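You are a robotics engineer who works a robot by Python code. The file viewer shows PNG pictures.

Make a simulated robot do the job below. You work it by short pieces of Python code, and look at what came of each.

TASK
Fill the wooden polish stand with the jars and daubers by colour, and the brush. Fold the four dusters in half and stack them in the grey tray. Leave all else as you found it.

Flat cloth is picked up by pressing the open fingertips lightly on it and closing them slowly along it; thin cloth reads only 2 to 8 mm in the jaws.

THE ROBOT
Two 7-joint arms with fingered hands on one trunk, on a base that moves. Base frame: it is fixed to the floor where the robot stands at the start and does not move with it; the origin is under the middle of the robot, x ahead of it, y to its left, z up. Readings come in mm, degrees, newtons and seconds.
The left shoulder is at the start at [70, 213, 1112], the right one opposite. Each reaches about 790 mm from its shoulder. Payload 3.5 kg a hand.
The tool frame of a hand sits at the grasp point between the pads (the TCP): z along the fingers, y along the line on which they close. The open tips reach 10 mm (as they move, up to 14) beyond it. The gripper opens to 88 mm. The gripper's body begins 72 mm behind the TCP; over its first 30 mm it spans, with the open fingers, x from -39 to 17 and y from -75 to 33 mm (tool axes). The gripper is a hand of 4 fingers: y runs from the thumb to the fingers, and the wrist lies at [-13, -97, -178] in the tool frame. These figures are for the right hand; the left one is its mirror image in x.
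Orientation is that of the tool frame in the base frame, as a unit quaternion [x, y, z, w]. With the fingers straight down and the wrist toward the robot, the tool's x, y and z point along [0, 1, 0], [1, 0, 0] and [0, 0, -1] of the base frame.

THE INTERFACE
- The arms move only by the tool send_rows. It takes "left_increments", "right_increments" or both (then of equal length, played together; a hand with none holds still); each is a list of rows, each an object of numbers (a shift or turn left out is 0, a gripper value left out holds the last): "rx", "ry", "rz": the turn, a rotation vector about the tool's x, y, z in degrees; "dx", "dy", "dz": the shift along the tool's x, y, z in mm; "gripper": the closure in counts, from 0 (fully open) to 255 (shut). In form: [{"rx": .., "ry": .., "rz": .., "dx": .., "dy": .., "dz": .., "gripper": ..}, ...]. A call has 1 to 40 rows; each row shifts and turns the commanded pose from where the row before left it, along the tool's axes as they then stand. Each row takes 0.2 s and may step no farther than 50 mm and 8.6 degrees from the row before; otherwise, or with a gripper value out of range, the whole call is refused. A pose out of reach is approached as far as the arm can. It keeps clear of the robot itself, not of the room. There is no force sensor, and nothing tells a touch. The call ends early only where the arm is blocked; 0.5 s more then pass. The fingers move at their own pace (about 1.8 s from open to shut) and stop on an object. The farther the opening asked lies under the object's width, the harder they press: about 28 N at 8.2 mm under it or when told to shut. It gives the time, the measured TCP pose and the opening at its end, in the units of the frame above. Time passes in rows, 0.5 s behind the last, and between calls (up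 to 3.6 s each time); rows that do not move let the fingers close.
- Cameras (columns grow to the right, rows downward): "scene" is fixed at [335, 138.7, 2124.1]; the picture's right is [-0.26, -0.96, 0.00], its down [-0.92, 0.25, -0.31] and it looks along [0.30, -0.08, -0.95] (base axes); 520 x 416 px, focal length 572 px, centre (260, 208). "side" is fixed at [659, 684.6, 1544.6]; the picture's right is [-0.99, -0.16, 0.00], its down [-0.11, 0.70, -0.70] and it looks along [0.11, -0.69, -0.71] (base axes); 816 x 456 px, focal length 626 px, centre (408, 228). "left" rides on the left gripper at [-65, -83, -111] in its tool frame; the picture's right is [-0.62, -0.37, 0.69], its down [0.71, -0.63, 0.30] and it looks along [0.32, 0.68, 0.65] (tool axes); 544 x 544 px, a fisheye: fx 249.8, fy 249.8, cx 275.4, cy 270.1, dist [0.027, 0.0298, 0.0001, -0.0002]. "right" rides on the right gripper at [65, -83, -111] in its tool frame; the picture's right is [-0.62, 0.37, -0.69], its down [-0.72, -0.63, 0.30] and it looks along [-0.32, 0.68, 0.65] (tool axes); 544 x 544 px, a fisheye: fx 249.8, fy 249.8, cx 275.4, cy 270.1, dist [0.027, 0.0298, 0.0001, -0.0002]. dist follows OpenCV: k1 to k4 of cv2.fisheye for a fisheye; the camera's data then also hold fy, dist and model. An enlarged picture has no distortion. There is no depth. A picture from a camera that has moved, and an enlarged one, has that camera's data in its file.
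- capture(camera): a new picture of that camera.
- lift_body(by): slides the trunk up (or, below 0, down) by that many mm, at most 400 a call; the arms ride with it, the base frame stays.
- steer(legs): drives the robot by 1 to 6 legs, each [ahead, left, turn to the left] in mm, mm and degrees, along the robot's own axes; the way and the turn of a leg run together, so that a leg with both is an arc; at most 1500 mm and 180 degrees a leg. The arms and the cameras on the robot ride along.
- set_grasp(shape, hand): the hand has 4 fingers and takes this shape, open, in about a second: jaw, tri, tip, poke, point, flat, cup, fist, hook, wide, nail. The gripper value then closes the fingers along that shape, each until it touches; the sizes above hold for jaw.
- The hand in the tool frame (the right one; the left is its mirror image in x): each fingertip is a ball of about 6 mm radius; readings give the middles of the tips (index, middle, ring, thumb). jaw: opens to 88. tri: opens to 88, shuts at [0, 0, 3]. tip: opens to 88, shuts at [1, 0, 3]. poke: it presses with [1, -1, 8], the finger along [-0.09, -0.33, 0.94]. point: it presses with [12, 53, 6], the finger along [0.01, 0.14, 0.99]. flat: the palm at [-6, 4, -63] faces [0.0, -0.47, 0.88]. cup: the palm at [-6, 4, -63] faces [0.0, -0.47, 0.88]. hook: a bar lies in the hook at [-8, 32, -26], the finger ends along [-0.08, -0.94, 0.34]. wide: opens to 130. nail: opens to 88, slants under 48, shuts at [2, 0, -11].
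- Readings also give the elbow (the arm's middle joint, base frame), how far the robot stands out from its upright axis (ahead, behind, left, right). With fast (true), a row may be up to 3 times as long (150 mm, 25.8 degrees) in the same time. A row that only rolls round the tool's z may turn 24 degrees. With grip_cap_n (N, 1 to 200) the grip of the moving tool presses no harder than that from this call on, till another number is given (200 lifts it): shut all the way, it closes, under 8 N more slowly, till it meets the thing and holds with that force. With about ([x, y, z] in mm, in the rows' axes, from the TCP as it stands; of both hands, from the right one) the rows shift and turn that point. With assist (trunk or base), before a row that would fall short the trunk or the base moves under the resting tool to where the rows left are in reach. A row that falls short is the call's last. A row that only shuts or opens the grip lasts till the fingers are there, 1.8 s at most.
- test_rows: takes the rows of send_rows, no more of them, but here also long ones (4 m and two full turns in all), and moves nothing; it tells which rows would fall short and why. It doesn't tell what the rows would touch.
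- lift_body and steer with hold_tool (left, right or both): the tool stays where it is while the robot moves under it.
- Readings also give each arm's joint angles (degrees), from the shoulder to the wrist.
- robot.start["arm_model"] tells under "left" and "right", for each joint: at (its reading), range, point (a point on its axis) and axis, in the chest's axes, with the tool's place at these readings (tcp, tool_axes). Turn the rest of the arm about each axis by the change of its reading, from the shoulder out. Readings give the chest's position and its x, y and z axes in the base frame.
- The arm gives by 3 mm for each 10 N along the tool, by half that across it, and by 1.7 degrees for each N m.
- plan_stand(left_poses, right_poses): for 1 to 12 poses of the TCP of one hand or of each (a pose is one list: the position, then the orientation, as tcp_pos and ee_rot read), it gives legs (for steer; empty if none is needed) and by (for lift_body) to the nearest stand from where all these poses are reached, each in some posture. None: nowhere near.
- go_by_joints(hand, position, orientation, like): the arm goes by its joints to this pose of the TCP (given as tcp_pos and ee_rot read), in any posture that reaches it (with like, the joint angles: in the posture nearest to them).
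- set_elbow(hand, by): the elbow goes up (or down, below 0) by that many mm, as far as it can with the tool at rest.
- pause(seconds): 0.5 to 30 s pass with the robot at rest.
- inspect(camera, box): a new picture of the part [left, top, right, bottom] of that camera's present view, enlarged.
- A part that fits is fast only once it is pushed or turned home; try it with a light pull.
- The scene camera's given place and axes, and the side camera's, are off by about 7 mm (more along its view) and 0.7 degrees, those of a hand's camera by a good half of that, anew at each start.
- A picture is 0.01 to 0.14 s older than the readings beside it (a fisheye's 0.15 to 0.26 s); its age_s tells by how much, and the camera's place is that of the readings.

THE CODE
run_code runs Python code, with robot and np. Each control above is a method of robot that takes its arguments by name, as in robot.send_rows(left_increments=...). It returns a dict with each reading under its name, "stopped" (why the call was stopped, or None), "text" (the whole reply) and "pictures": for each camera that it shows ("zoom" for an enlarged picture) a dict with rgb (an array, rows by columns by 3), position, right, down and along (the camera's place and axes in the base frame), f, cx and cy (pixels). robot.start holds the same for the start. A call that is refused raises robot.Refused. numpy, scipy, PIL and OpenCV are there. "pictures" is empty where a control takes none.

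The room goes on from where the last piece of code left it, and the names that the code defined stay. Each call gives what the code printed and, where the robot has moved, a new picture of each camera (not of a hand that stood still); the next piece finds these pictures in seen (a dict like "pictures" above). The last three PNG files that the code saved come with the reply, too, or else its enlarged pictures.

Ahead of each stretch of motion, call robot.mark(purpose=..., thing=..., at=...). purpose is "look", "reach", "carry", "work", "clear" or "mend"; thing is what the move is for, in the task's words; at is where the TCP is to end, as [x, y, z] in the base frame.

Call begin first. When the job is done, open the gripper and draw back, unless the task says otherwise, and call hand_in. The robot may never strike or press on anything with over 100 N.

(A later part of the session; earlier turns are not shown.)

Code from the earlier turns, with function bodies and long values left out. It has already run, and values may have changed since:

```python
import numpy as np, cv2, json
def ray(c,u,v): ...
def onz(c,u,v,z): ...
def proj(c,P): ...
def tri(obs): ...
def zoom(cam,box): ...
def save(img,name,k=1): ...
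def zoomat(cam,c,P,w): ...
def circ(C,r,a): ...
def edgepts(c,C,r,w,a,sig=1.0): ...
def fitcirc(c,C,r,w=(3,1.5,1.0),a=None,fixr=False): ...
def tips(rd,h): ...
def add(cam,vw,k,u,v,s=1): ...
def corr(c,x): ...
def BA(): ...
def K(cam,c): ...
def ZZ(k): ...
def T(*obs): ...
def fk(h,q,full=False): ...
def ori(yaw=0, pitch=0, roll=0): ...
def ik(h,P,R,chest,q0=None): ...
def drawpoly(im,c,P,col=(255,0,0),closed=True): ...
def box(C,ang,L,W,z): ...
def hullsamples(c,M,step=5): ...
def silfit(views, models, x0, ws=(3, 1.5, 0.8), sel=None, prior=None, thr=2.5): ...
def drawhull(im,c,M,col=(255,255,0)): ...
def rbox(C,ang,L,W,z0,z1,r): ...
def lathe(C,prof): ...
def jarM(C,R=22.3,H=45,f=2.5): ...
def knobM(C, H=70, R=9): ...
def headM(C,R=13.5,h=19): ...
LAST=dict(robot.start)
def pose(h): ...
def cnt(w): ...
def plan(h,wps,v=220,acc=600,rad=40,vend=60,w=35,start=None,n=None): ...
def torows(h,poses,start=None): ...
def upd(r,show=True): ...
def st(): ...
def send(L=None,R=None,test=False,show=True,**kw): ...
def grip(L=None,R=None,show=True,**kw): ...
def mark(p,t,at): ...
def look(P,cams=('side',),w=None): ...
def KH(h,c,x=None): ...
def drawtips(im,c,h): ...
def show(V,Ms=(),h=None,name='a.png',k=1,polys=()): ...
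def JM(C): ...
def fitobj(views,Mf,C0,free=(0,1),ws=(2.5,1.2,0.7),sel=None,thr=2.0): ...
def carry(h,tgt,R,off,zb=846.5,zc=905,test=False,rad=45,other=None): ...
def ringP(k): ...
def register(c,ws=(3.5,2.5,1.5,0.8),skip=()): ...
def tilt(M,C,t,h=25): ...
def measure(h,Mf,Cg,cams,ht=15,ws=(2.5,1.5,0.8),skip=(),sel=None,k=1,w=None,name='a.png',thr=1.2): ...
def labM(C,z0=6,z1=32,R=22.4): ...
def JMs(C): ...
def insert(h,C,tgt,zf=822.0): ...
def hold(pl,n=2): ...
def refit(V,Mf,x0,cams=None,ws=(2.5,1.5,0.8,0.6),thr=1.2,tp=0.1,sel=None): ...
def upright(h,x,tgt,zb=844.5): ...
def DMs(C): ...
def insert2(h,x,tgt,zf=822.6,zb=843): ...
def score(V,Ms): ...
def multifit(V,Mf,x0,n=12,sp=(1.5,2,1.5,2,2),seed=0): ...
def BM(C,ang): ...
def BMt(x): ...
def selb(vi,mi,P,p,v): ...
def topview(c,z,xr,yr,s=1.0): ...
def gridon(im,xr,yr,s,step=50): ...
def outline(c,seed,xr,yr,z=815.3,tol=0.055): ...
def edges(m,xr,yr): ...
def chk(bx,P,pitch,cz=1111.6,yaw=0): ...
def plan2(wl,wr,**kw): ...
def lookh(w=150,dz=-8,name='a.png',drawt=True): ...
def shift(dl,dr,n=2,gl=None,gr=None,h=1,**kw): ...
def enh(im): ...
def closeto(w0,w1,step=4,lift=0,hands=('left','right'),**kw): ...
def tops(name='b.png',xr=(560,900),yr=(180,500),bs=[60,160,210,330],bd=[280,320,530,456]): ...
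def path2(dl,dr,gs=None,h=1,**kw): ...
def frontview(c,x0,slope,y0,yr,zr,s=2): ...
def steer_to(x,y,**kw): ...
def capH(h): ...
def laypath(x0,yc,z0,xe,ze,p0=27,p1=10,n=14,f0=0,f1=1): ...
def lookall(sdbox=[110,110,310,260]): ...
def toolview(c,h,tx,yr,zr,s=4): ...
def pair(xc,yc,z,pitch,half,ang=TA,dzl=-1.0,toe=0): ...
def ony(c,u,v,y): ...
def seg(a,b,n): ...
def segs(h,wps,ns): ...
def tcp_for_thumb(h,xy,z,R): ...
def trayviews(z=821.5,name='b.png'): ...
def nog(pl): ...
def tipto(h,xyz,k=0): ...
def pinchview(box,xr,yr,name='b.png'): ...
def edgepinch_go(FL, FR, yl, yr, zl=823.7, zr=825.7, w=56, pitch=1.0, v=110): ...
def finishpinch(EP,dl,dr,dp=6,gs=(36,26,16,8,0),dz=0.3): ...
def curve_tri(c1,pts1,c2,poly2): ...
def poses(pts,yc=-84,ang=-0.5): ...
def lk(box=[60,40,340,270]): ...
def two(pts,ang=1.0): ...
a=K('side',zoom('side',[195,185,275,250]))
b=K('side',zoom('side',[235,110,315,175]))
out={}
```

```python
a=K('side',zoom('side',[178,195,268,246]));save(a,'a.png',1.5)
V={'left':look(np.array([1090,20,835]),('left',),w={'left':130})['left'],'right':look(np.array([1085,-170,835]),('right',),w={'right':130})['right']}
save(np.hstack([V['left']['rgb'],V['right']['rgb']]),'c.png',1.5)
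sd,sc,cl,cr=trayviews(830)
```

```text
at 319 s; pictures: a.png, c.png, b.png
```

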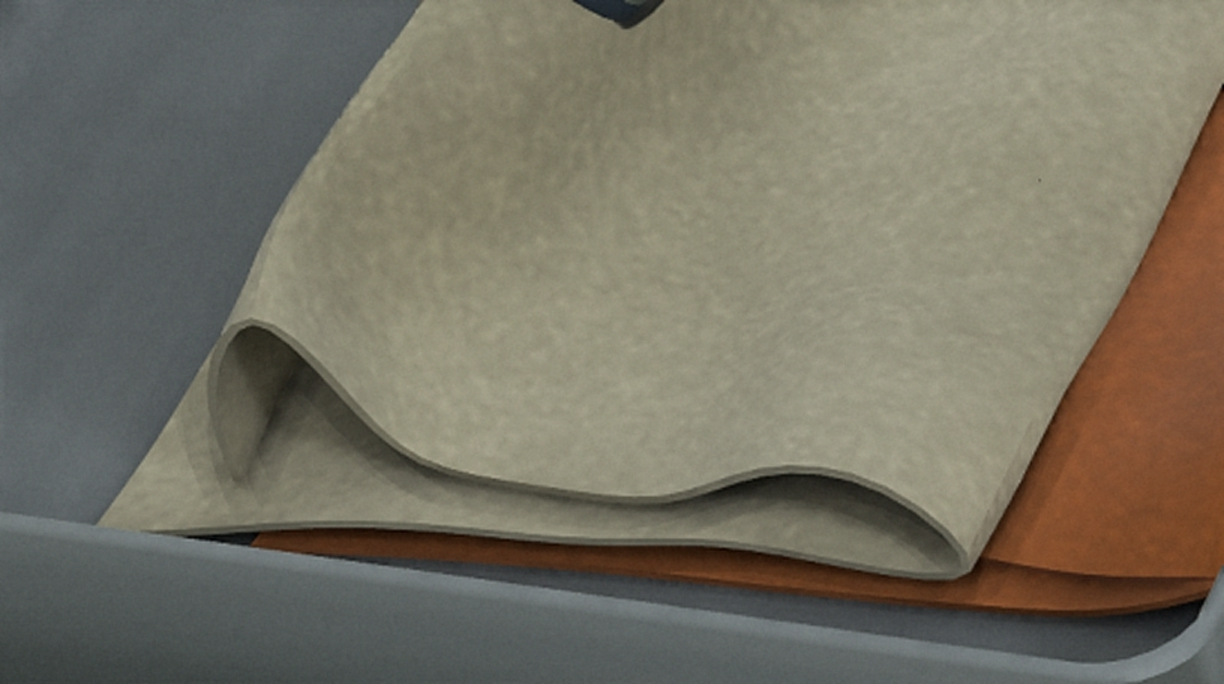

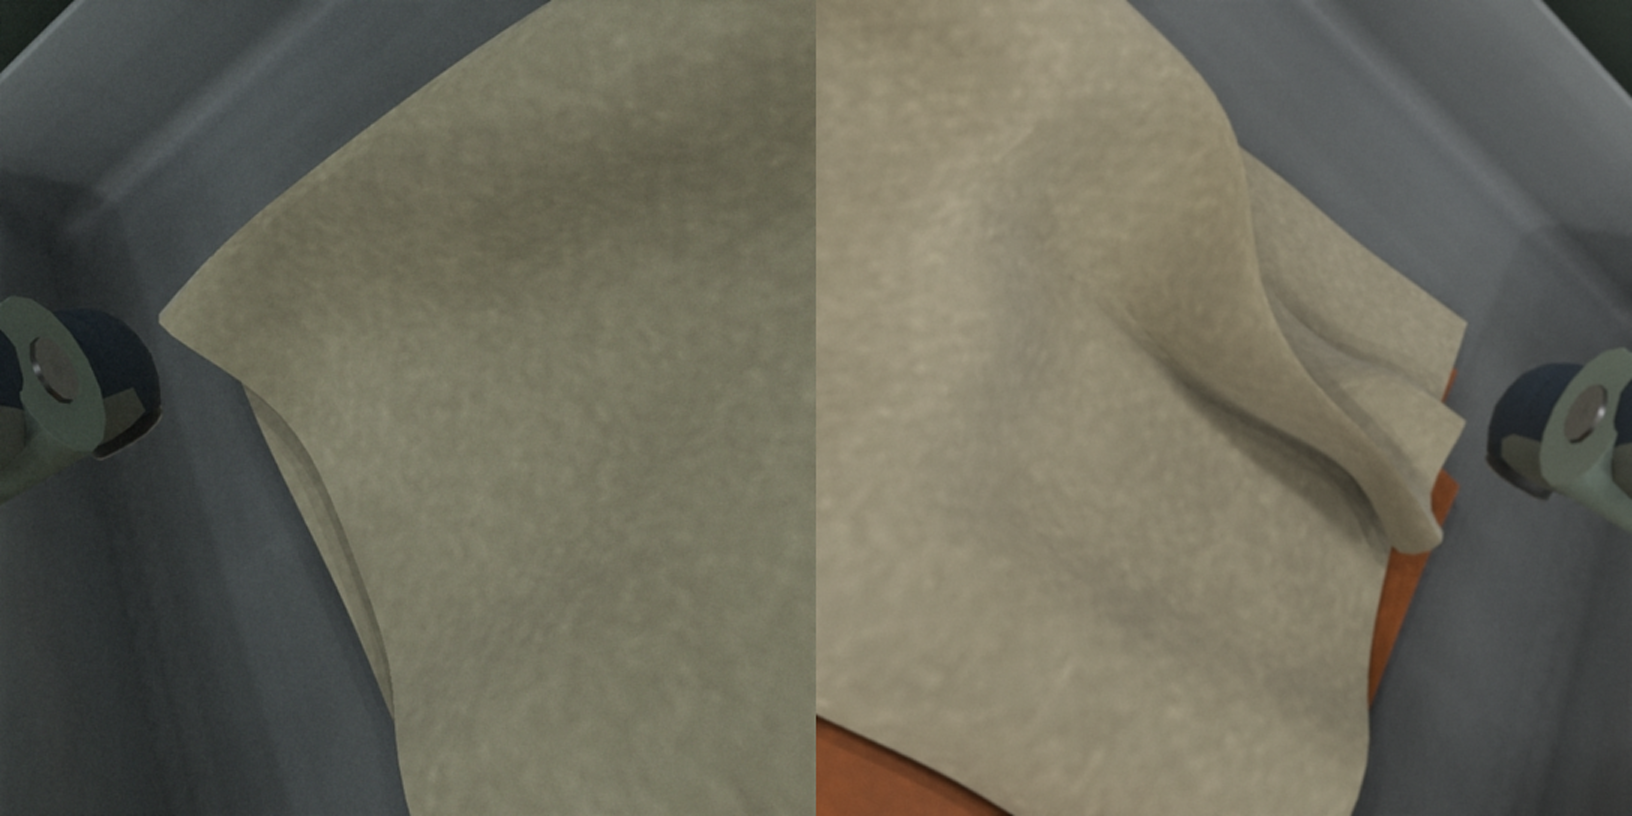

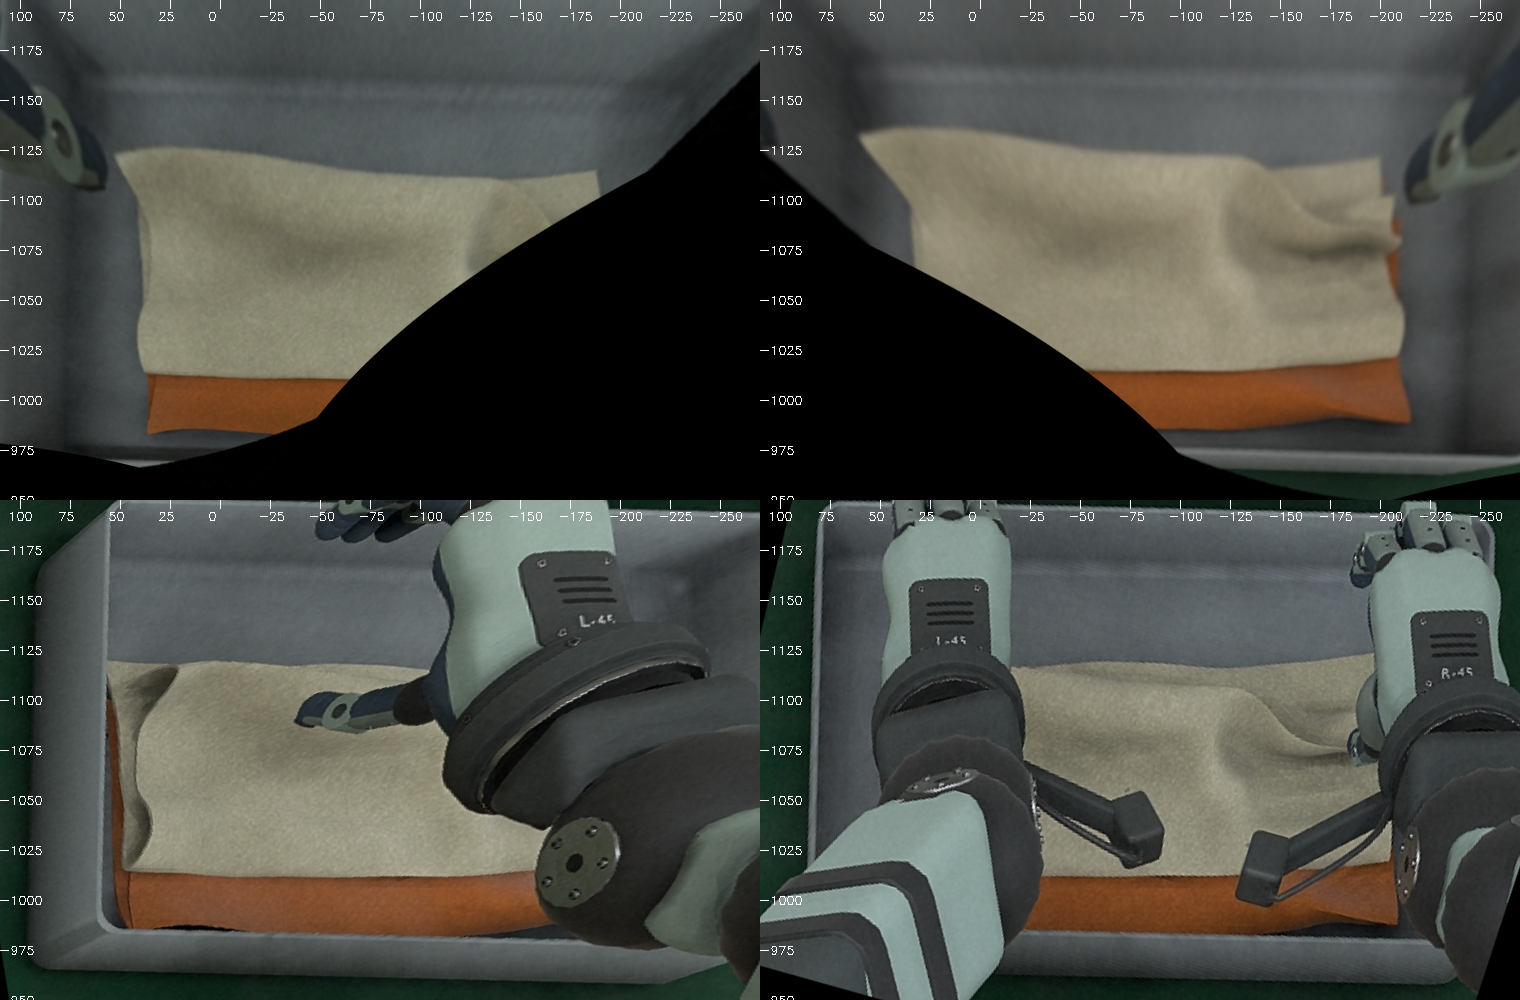

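```python
st()
a=K('side',zoom('side',[225,205,300,247]));save(a,'a.png',1.5)
V={'left':look(np.array([1005,10,828]),('left',),w={'left':150})['left'],'right':look(np.array([1005,-175,828]),('right',),w={'right':150})['right']}
save(np.hstack([V['left']['rgb'],V['right']['rgb']]),'c.png',1.5)
sc=K('scene',zoom('scene',[235,50,325,115]))
g=cv2.cvtColor(sc['rgb'],cv2.COLOR_RGB2GRAY).astype(np.float32)
d=cv2.GaussianBlur(g,(0,0),3)-cv2.GaussianBlur(g,(0,0),12)
save(np.hstack([sc['rgb'],np.dstack([np.clip(128+d*14,0,255).astype(np.uint8)]*3)]),'b.png',1.5)
```

```text
left [1083.6   24.2  915.8] yaw/pitch/roll [ 0.86 23.93  0.23] w 54.6 q [115   6  33  75  26  23 -14]
right [1071.5 -174.4  915.9] yaw/pitch/roll [ 0.84 24.    0.32] w 56.4 q [120  -5  19  78  18  20  -1]
t 318.9 base [362.0, -79.2, -0.6] chest [367.5, -79.6, 1111.8]
at 319 s; pictures: a.png, c.png, b.png
```

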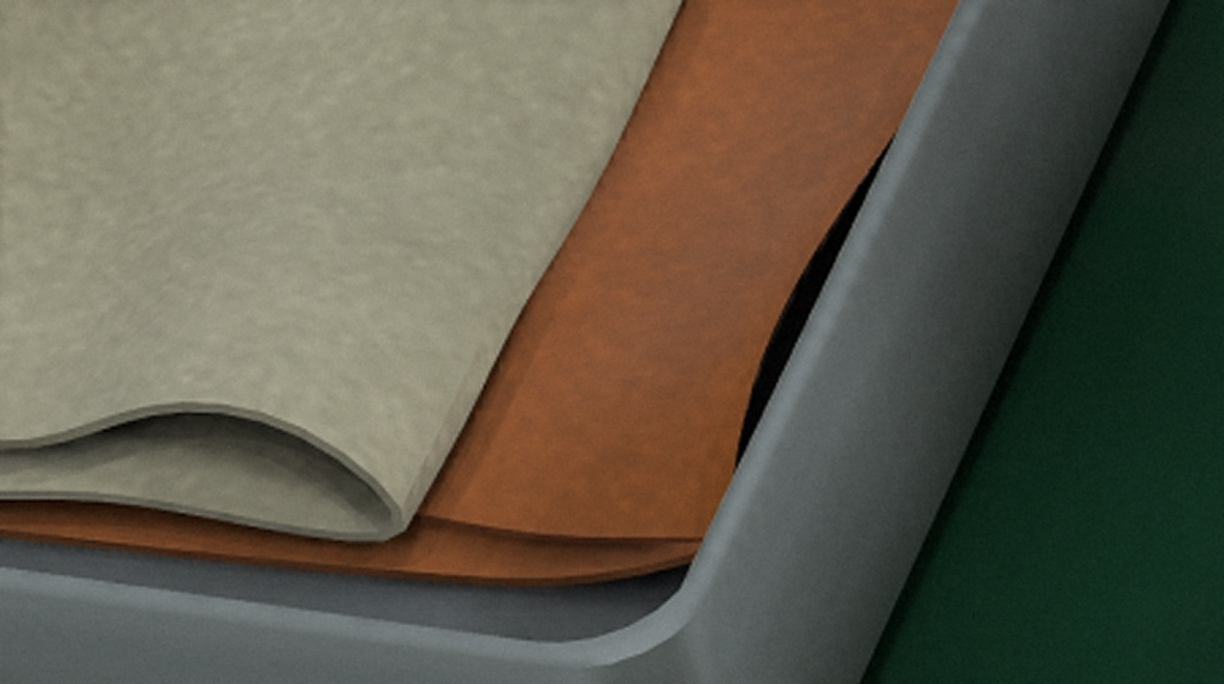

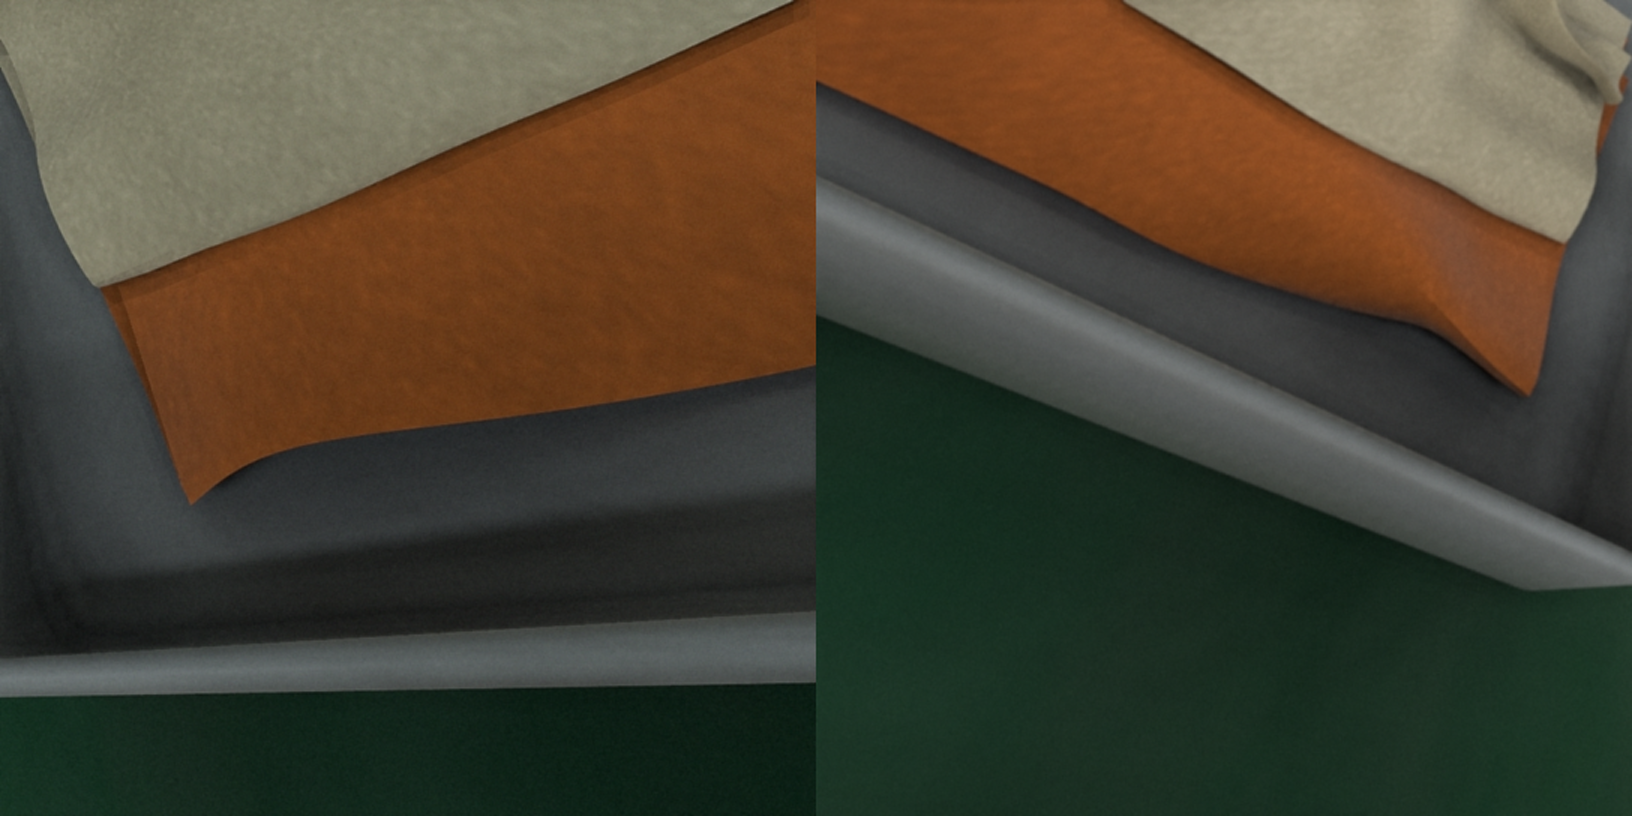

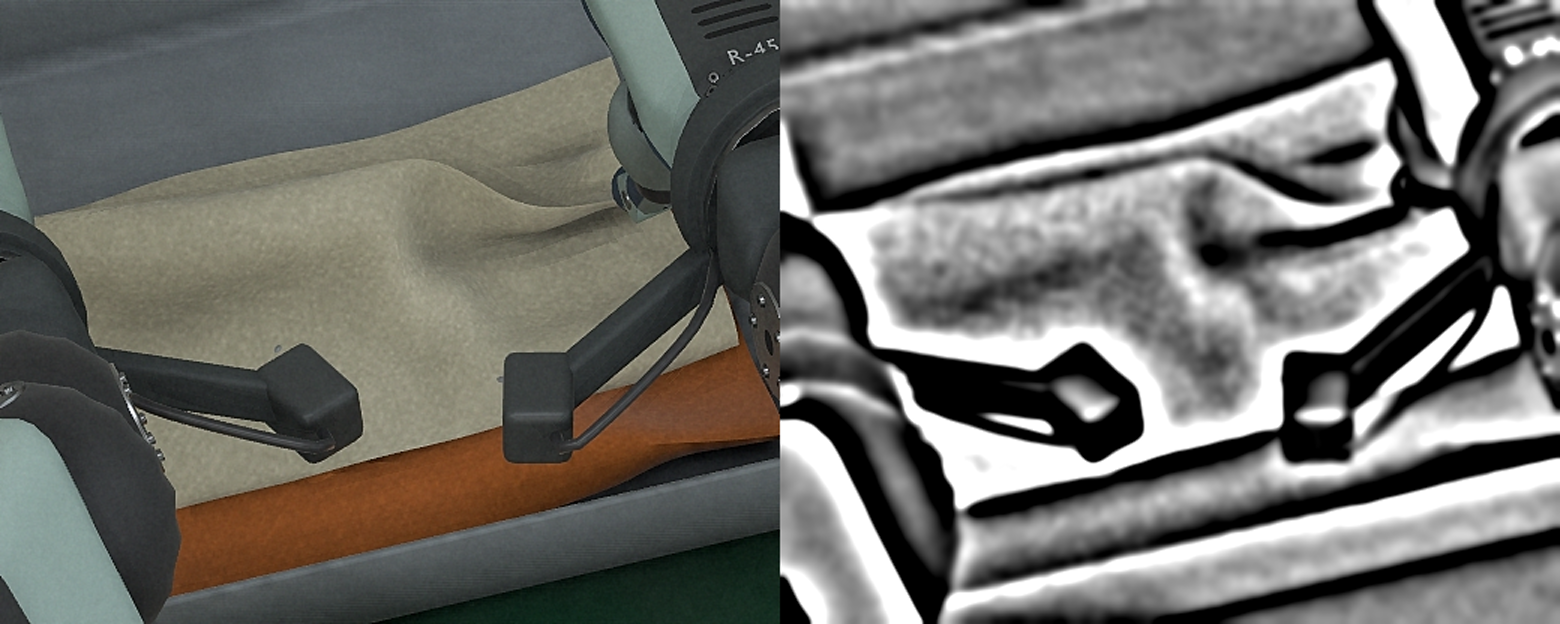

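```python
VR=look(np.array([1085,-160,842]),('right',),w={'right':120})['right']
VL=look(np.array([1085,-160,842]),('left',),w={'left':130})['left']
SC=K('scene',zoom('scene',[275,52,320,88]))
def fit(im,h=544): return cv2.resize(im,(int(im.shape[1]*h/im.shape[0]),h),interpolation=cv2.INTER_CUBIC)
print(VR['rgb'].shape,VL['rgb'].shape,SC['rgb'].shape)
save(np.hstack([VR['rgb'],VL['rgb']]),'a.png',1.5);save(SC,'b.png',2)
for h in('left','right'): print(h,np.round(LAST[h+'_fingertips'],1).tolist())
```

```text
(544, 544, 3) (544, 544, 3) (416, 520, 3)
left [[-4.8, 34.3, 3.4], [9.7, 34.2, 3.4], [22.7, 34.3, 0.9], [-0.4, -34.3, 3.1]]
right [[5.0, 34.5, 3.5], [-9.8, 33.9, 2.9], [-23.4, 34.0, 1.0], [-0.3, -34.9, 2.8]]
at 319 s; pictures: a.png, b.png
```

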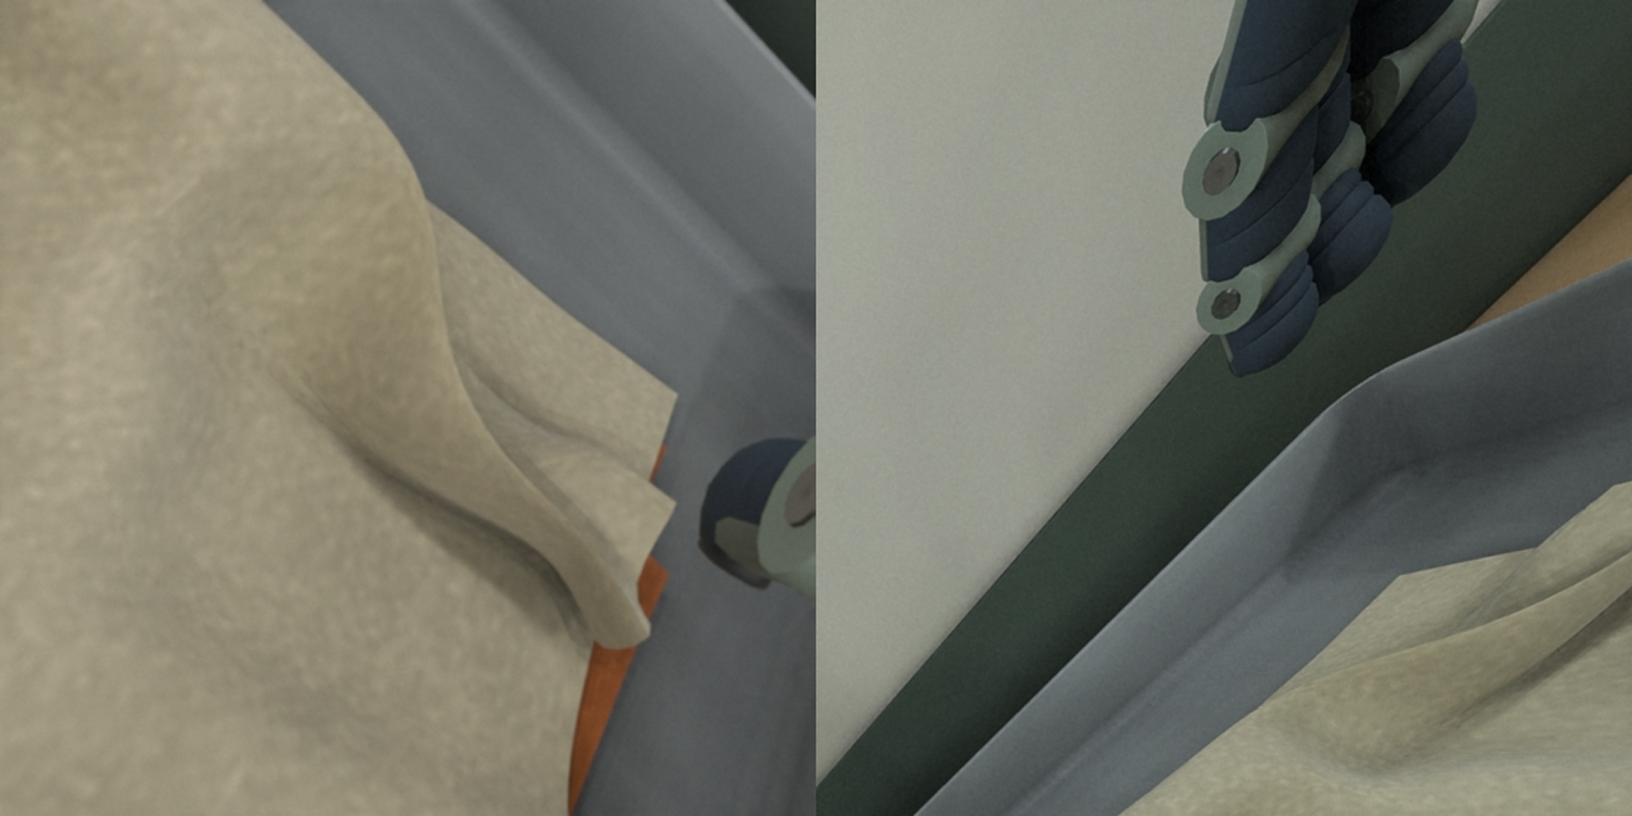

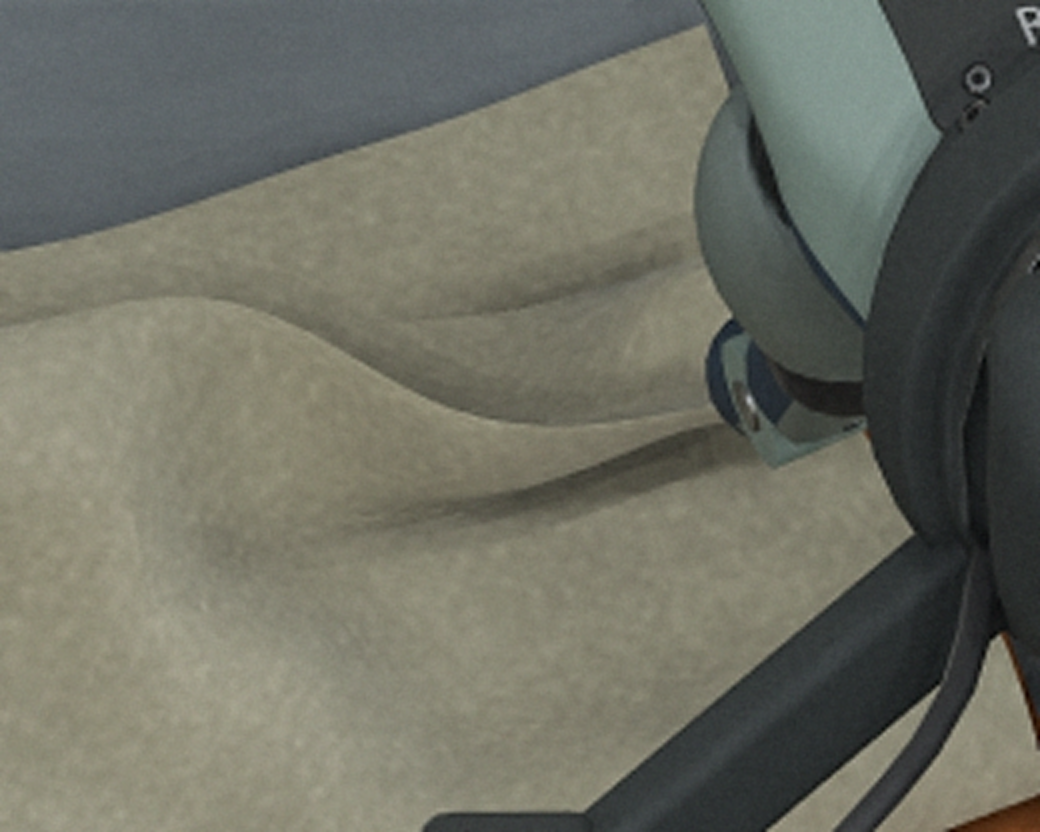

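```python
pts=np.array([(590,545),(560,503),(500,445),(460,380),(442,290),(415,175)])/1.5
poly=np.array([(710,410),(600,424),(500,422),(420,395),(330,345),(250,308),(170,297),(0,325)])/2
for P,e in curve_tri(VR,pts,SC,poly): print(P.round(1),e)
print('flap corner',tri([(VR,676/1.5,502/1.5),(VL,(1612-816)/1.5,487/1.5)]))
print('hem corner',tri([(VR,677/1.5,395/1.5),(VL,(1398-816)/1.5,576/1.5)]))
a=K('side',zoom('side',[178,195,268,246]));L2=look(np.array([1090,20,835]),('left',),w={'left':130})['left']
print('left apex end',tri([(a,250/1.5,320/1.5),(L2,160/1.5,320/1.5)]))
print('nose end',tri([(a,968/1.5,568/1.5),(V['left'],100/1.5,288/1.5)]))
```

```text
[1053.  -174.7  867.2] [1.9, 1.9]
[1057.3 -172.5  862.7] [0.0, 0.0]
[1059.5 -163.   861.1] [0.0, 0.0]
[1060.8 -153.9  863.2] [0.0, 0.0]
[1062.  -144.1  870.3] [0.0, 0.0]
[1074.  -133.7  868.9] [0.0, 0.0]
flap corner (array([1090.66, -200.47,  837.64]), [3.0, 3.0])
hem corner (array([1135.64, -206.84,  813.51]), [2.8, 2.8])
left apex end (array([1102.14,   39.66,  849.9 ]), [0.7, 0.7])
nose end (array([1017.34,   40.81,  822.98]), [1.4, 1.4])
at 319 s; pictures: 855_zoom.png, 857_zoom.png
```

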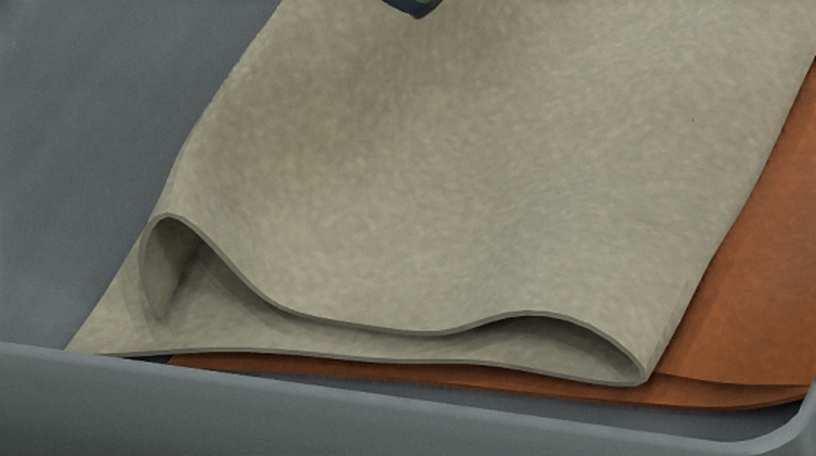

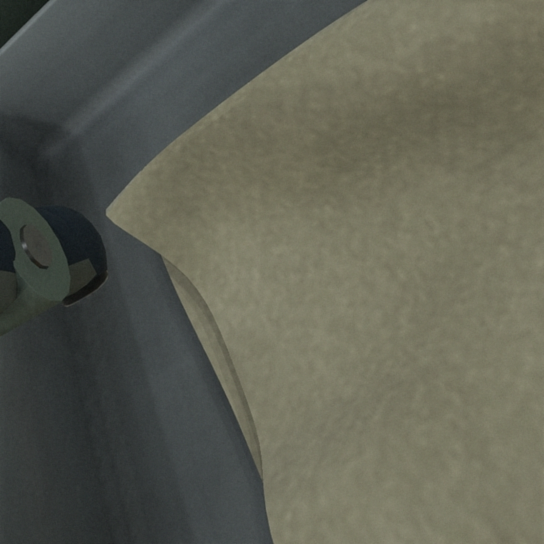

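```python
polyL=(np.array([(1255,712),(1290,690),(1370,662),(1450,638),(1540,597),(1630,550)])-[816,0])/1.5
for P,e in curve_tri(VR,pts,VL,polyL): print(P.round(1),e)
for z in(845,850,855,860):
    print(z,[onz(SC,u,v,z)[:2].round(0).tolist() for u,v in poly[[0,1,2,3,5,6]]],[onz(VR,u,v,z)[:2].round(0).tolist() for u,v in pts[[0,2,3,5]]],[onz(VL,u,v,z)[:2].round(0).tolist() for u,v in polyL[[1,3,5]]])
print(VR['position'],VL['position'])
```

```text
[1190.1 -256.7  713.7] [0.0, 0.0]
[1161.6 -226.7  749.1] [0.0, 0.0]
[1116.4 -187.2  799.6] [0.0, 0.0]
[1101.1 -167.6  821. ] [0.0, 0.0]
[1110.6 -156.5  822.7] [0.0, 0.0]
[1105.1 -138.1  837.6] [2.5, 2.5]
845 [[1067.0, -179.0], [1069.0, -167.0], [1072.0, -156.0], [1078.0, -149.0], [1093.0, -134.0], [1097.0, -126.0]] [[1072.0, -188.0], [1074.0, -169.0], [1078.0, -160.0], [1101.0, -138.0]] [[1093.0, -137.0], [1075.0, -152.0], [1066.0, -171.0]]
850 [[1064.0, -178.0], [1066.0, -165.0], [1069.0, -155.0], [1075.0, -148.0], [1090.0, -133.0], [1094.0, -125.0]] [[1067.0, -185.0], [1070.0, -167.0], [1073.0, -158.0], [1095.0, -137.0]] [[1088.0, -133.0], [1071.0, -148.0], [1062.0, -166.0]]
855 [[1061.0, -176.0], [1063.0, -164.0], [1066.0, -154.0], [1072.0, -146.0], [1087.0, -132.0], [1091.0, -124.0]] [[1063.0, -182.0], [1065.0, -165.0], [1069.0, -157.0], [1090.0, -136.0]] [[1084.0, -129.0], [1067.0, -144.0], [1059.0, -161.0]]
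860 [[1059.0, -175.0], [1060.0, -163.0], [1063.0, -153.0], [1069.0, -145.0], [1084.0, -130.0], [1088.0, -122.0]] [[1058.0, -180.0], [1061.0, -163.0], [1064.0, -155.0], [1084.0, -135.0]] [[1079.0, -126.0], [1063.0, -139.0], [1055.0, -156.0]]
[ 945.87 -114.5   984.12] [968.23 -40.86 976.75]
at 319 s; pictures: none, as the robot has not moved
```

```python
PLc=np.array([1101,19,846.]);PRc=np.array([1066,-177,848.])
pl,pr=plan2([(PLc+[0,0,24],ori(0,9),27),(PLc,ori(0,9),27)],[(PRc+[0,0,24],ori(4,7),25),(PRc,ori(4,7),25)],v=130,acc=300,rad=10)
send(pl,pr,test=True)
mark('mend','cream duster',PLc)
send(hold(pl,1),hold(pr,1))
V=lookh(w=130,dz=-6,name='b.png')
a=K('side',zoom('side',[178,185,268,246]));save(a,'a.png',1.5)
```

```text
every row is in reach
left fingertips at the last pose, as now bent (base frame): [[1135.0, 14.0, 849.0], [1135.0, 28.0, 849.0], [1135.0, 42.0, 851.0], [1068.0, 19.0, 838.0]]
right fingertips at the last pose, as now bent (base frame): [[1099.0, -170.0, 849.0], [1100.0, -185.0, 849.0], [1101.0, -198.0, 851.0], [1031.0, -179.0, 841.0]]
left [1101.7   18.6  846. ] yaw/pitch/roll [-0.01  9.16  0.08] w 25.7 q [101  -1  31  47  26  -2 -20]
right [1065.1 -177.   847.8] yaw/pitch/roll [3.8  6.9  0.18] w 26.0 q [110  -5  17  62  14  -3  -6]
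t 320.7 base [362.0, -79.2, -0.6] chest [367.5, -79.8, 1111.8]
left rows 8 err [ 0.7 -0.4  0. ]
right rows 8 err [-0.9  0.  -0.2]
at 321 s; pictures: scene, right, left, side, b.png, a.png
```

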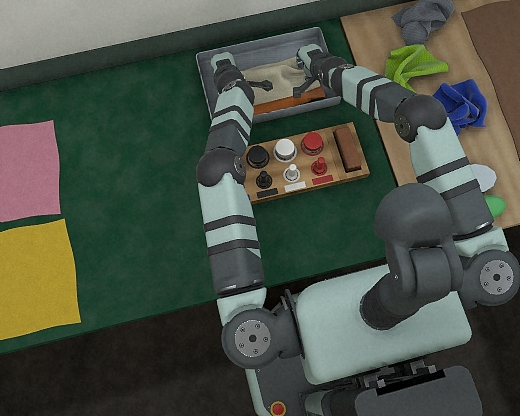

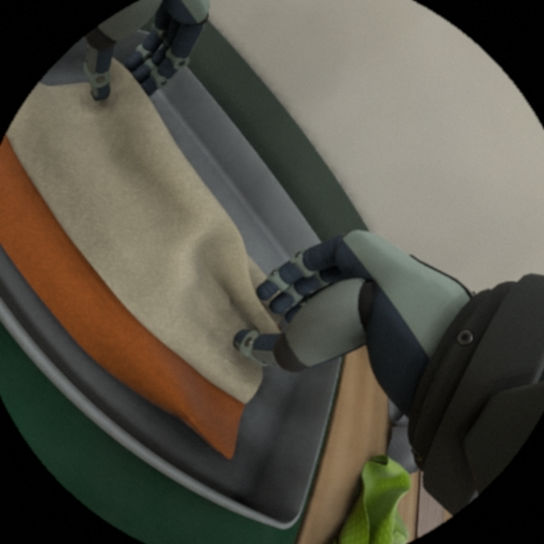

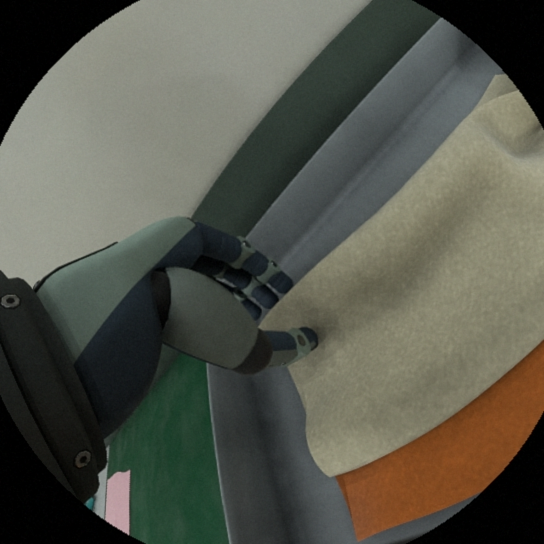

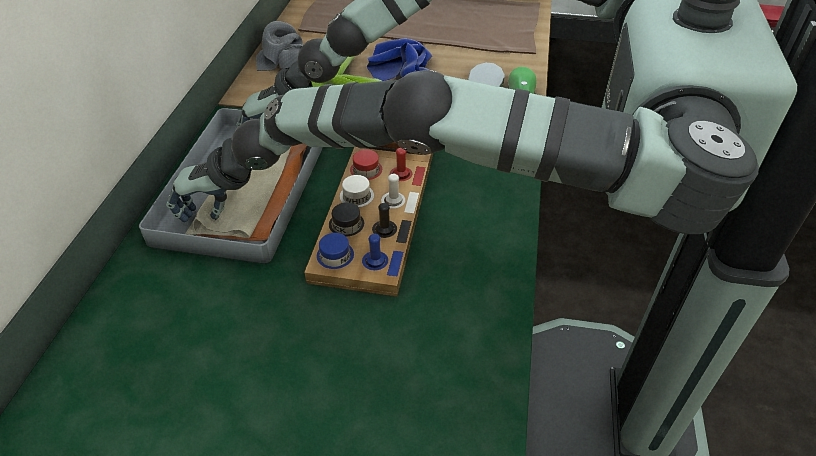

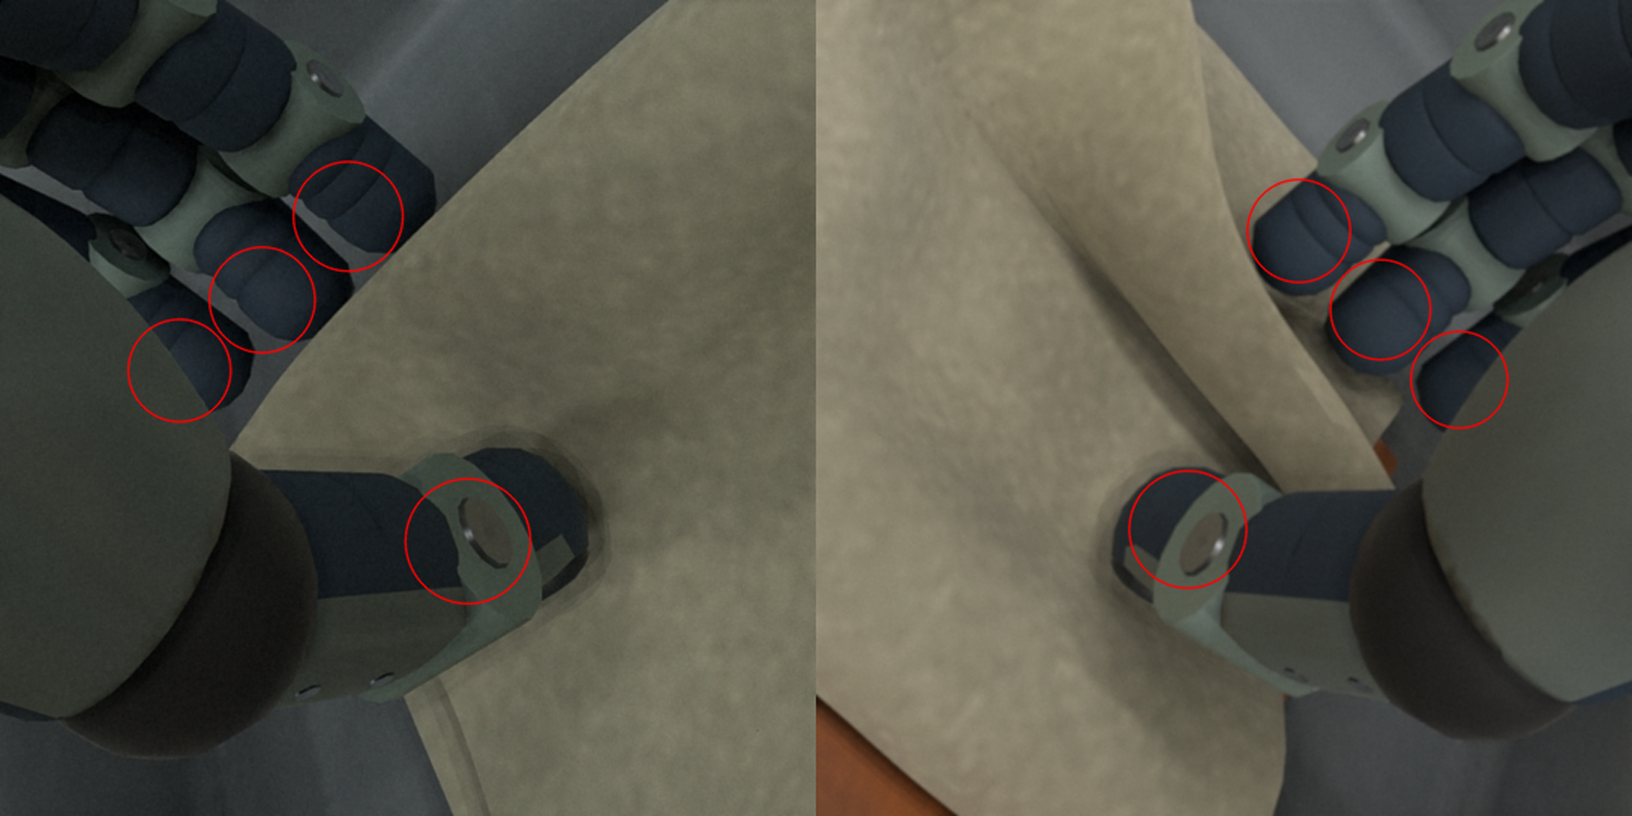

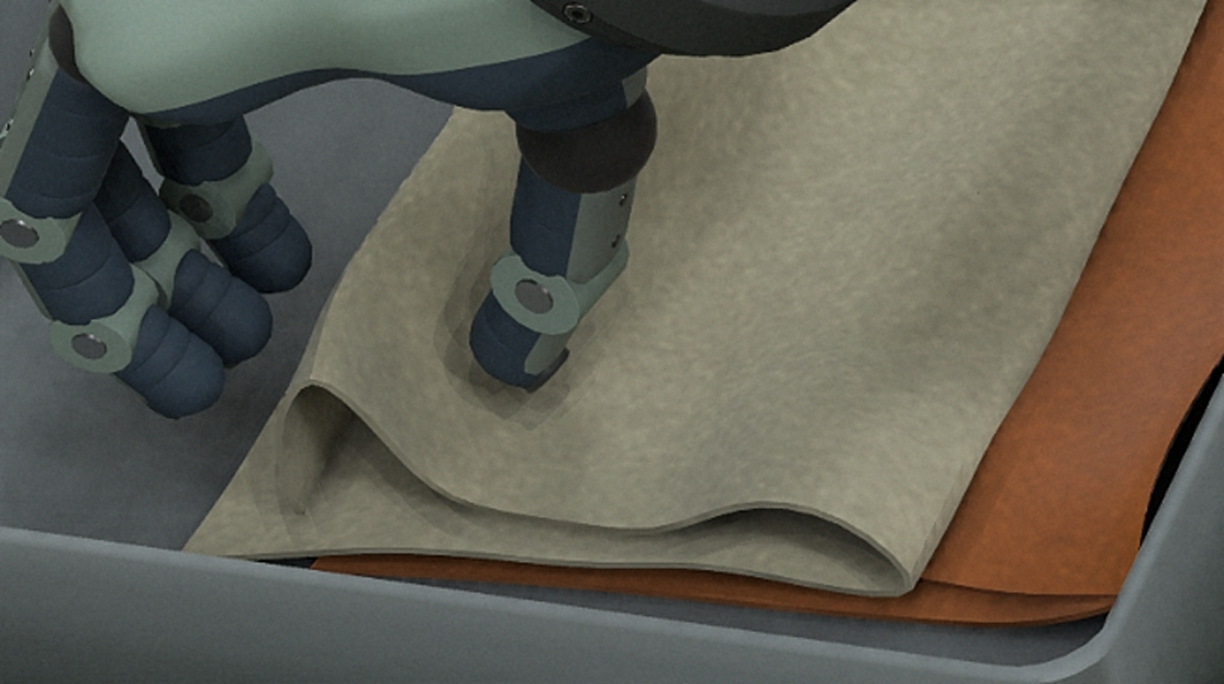

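```python
mark('mend','cream duster',[1097,19,844])
path2([[-1,0,-2],[-3,0,-3],[-4,0,-3],[-4,0,-3],[-4,0,-3]],[[1,0,-2.5],[2,0,-4],[2,0,-4.5],[2,0,-4.5],[2,0,-4.5]],gs=[22,16,10,5,0],h=2,grip_cap_n=20)
V=lookh(w=130,dz=-6,name='b.png',drawt=False)
a=K('side',zoom('side',[178,185,268,246]));save(a,'a.png',1.5)
```

```text
left [1097.3   18.3  843.2] yaw/pitch/roll [-0.01  9.16  0.08] w 3.9 q [102   0  31  49  26  -1 -19]
right [1067.7 -177.3  843.3] yaw/pitch/roll [3.64 7.06 0.18] w 0.0 q [109  -5  17  61  14  -3  -7]
t 323.2 base [362.0, -79.2, -0.6] chest [367.4, -79.8, 1111.8]
left rows 7 err [-0.4 -0.3  0.2]
right rows 7 err [ 0.6 -0.3  0. ]
at 324 s; pictures: scene, right, left, side, b.png, a.png
```

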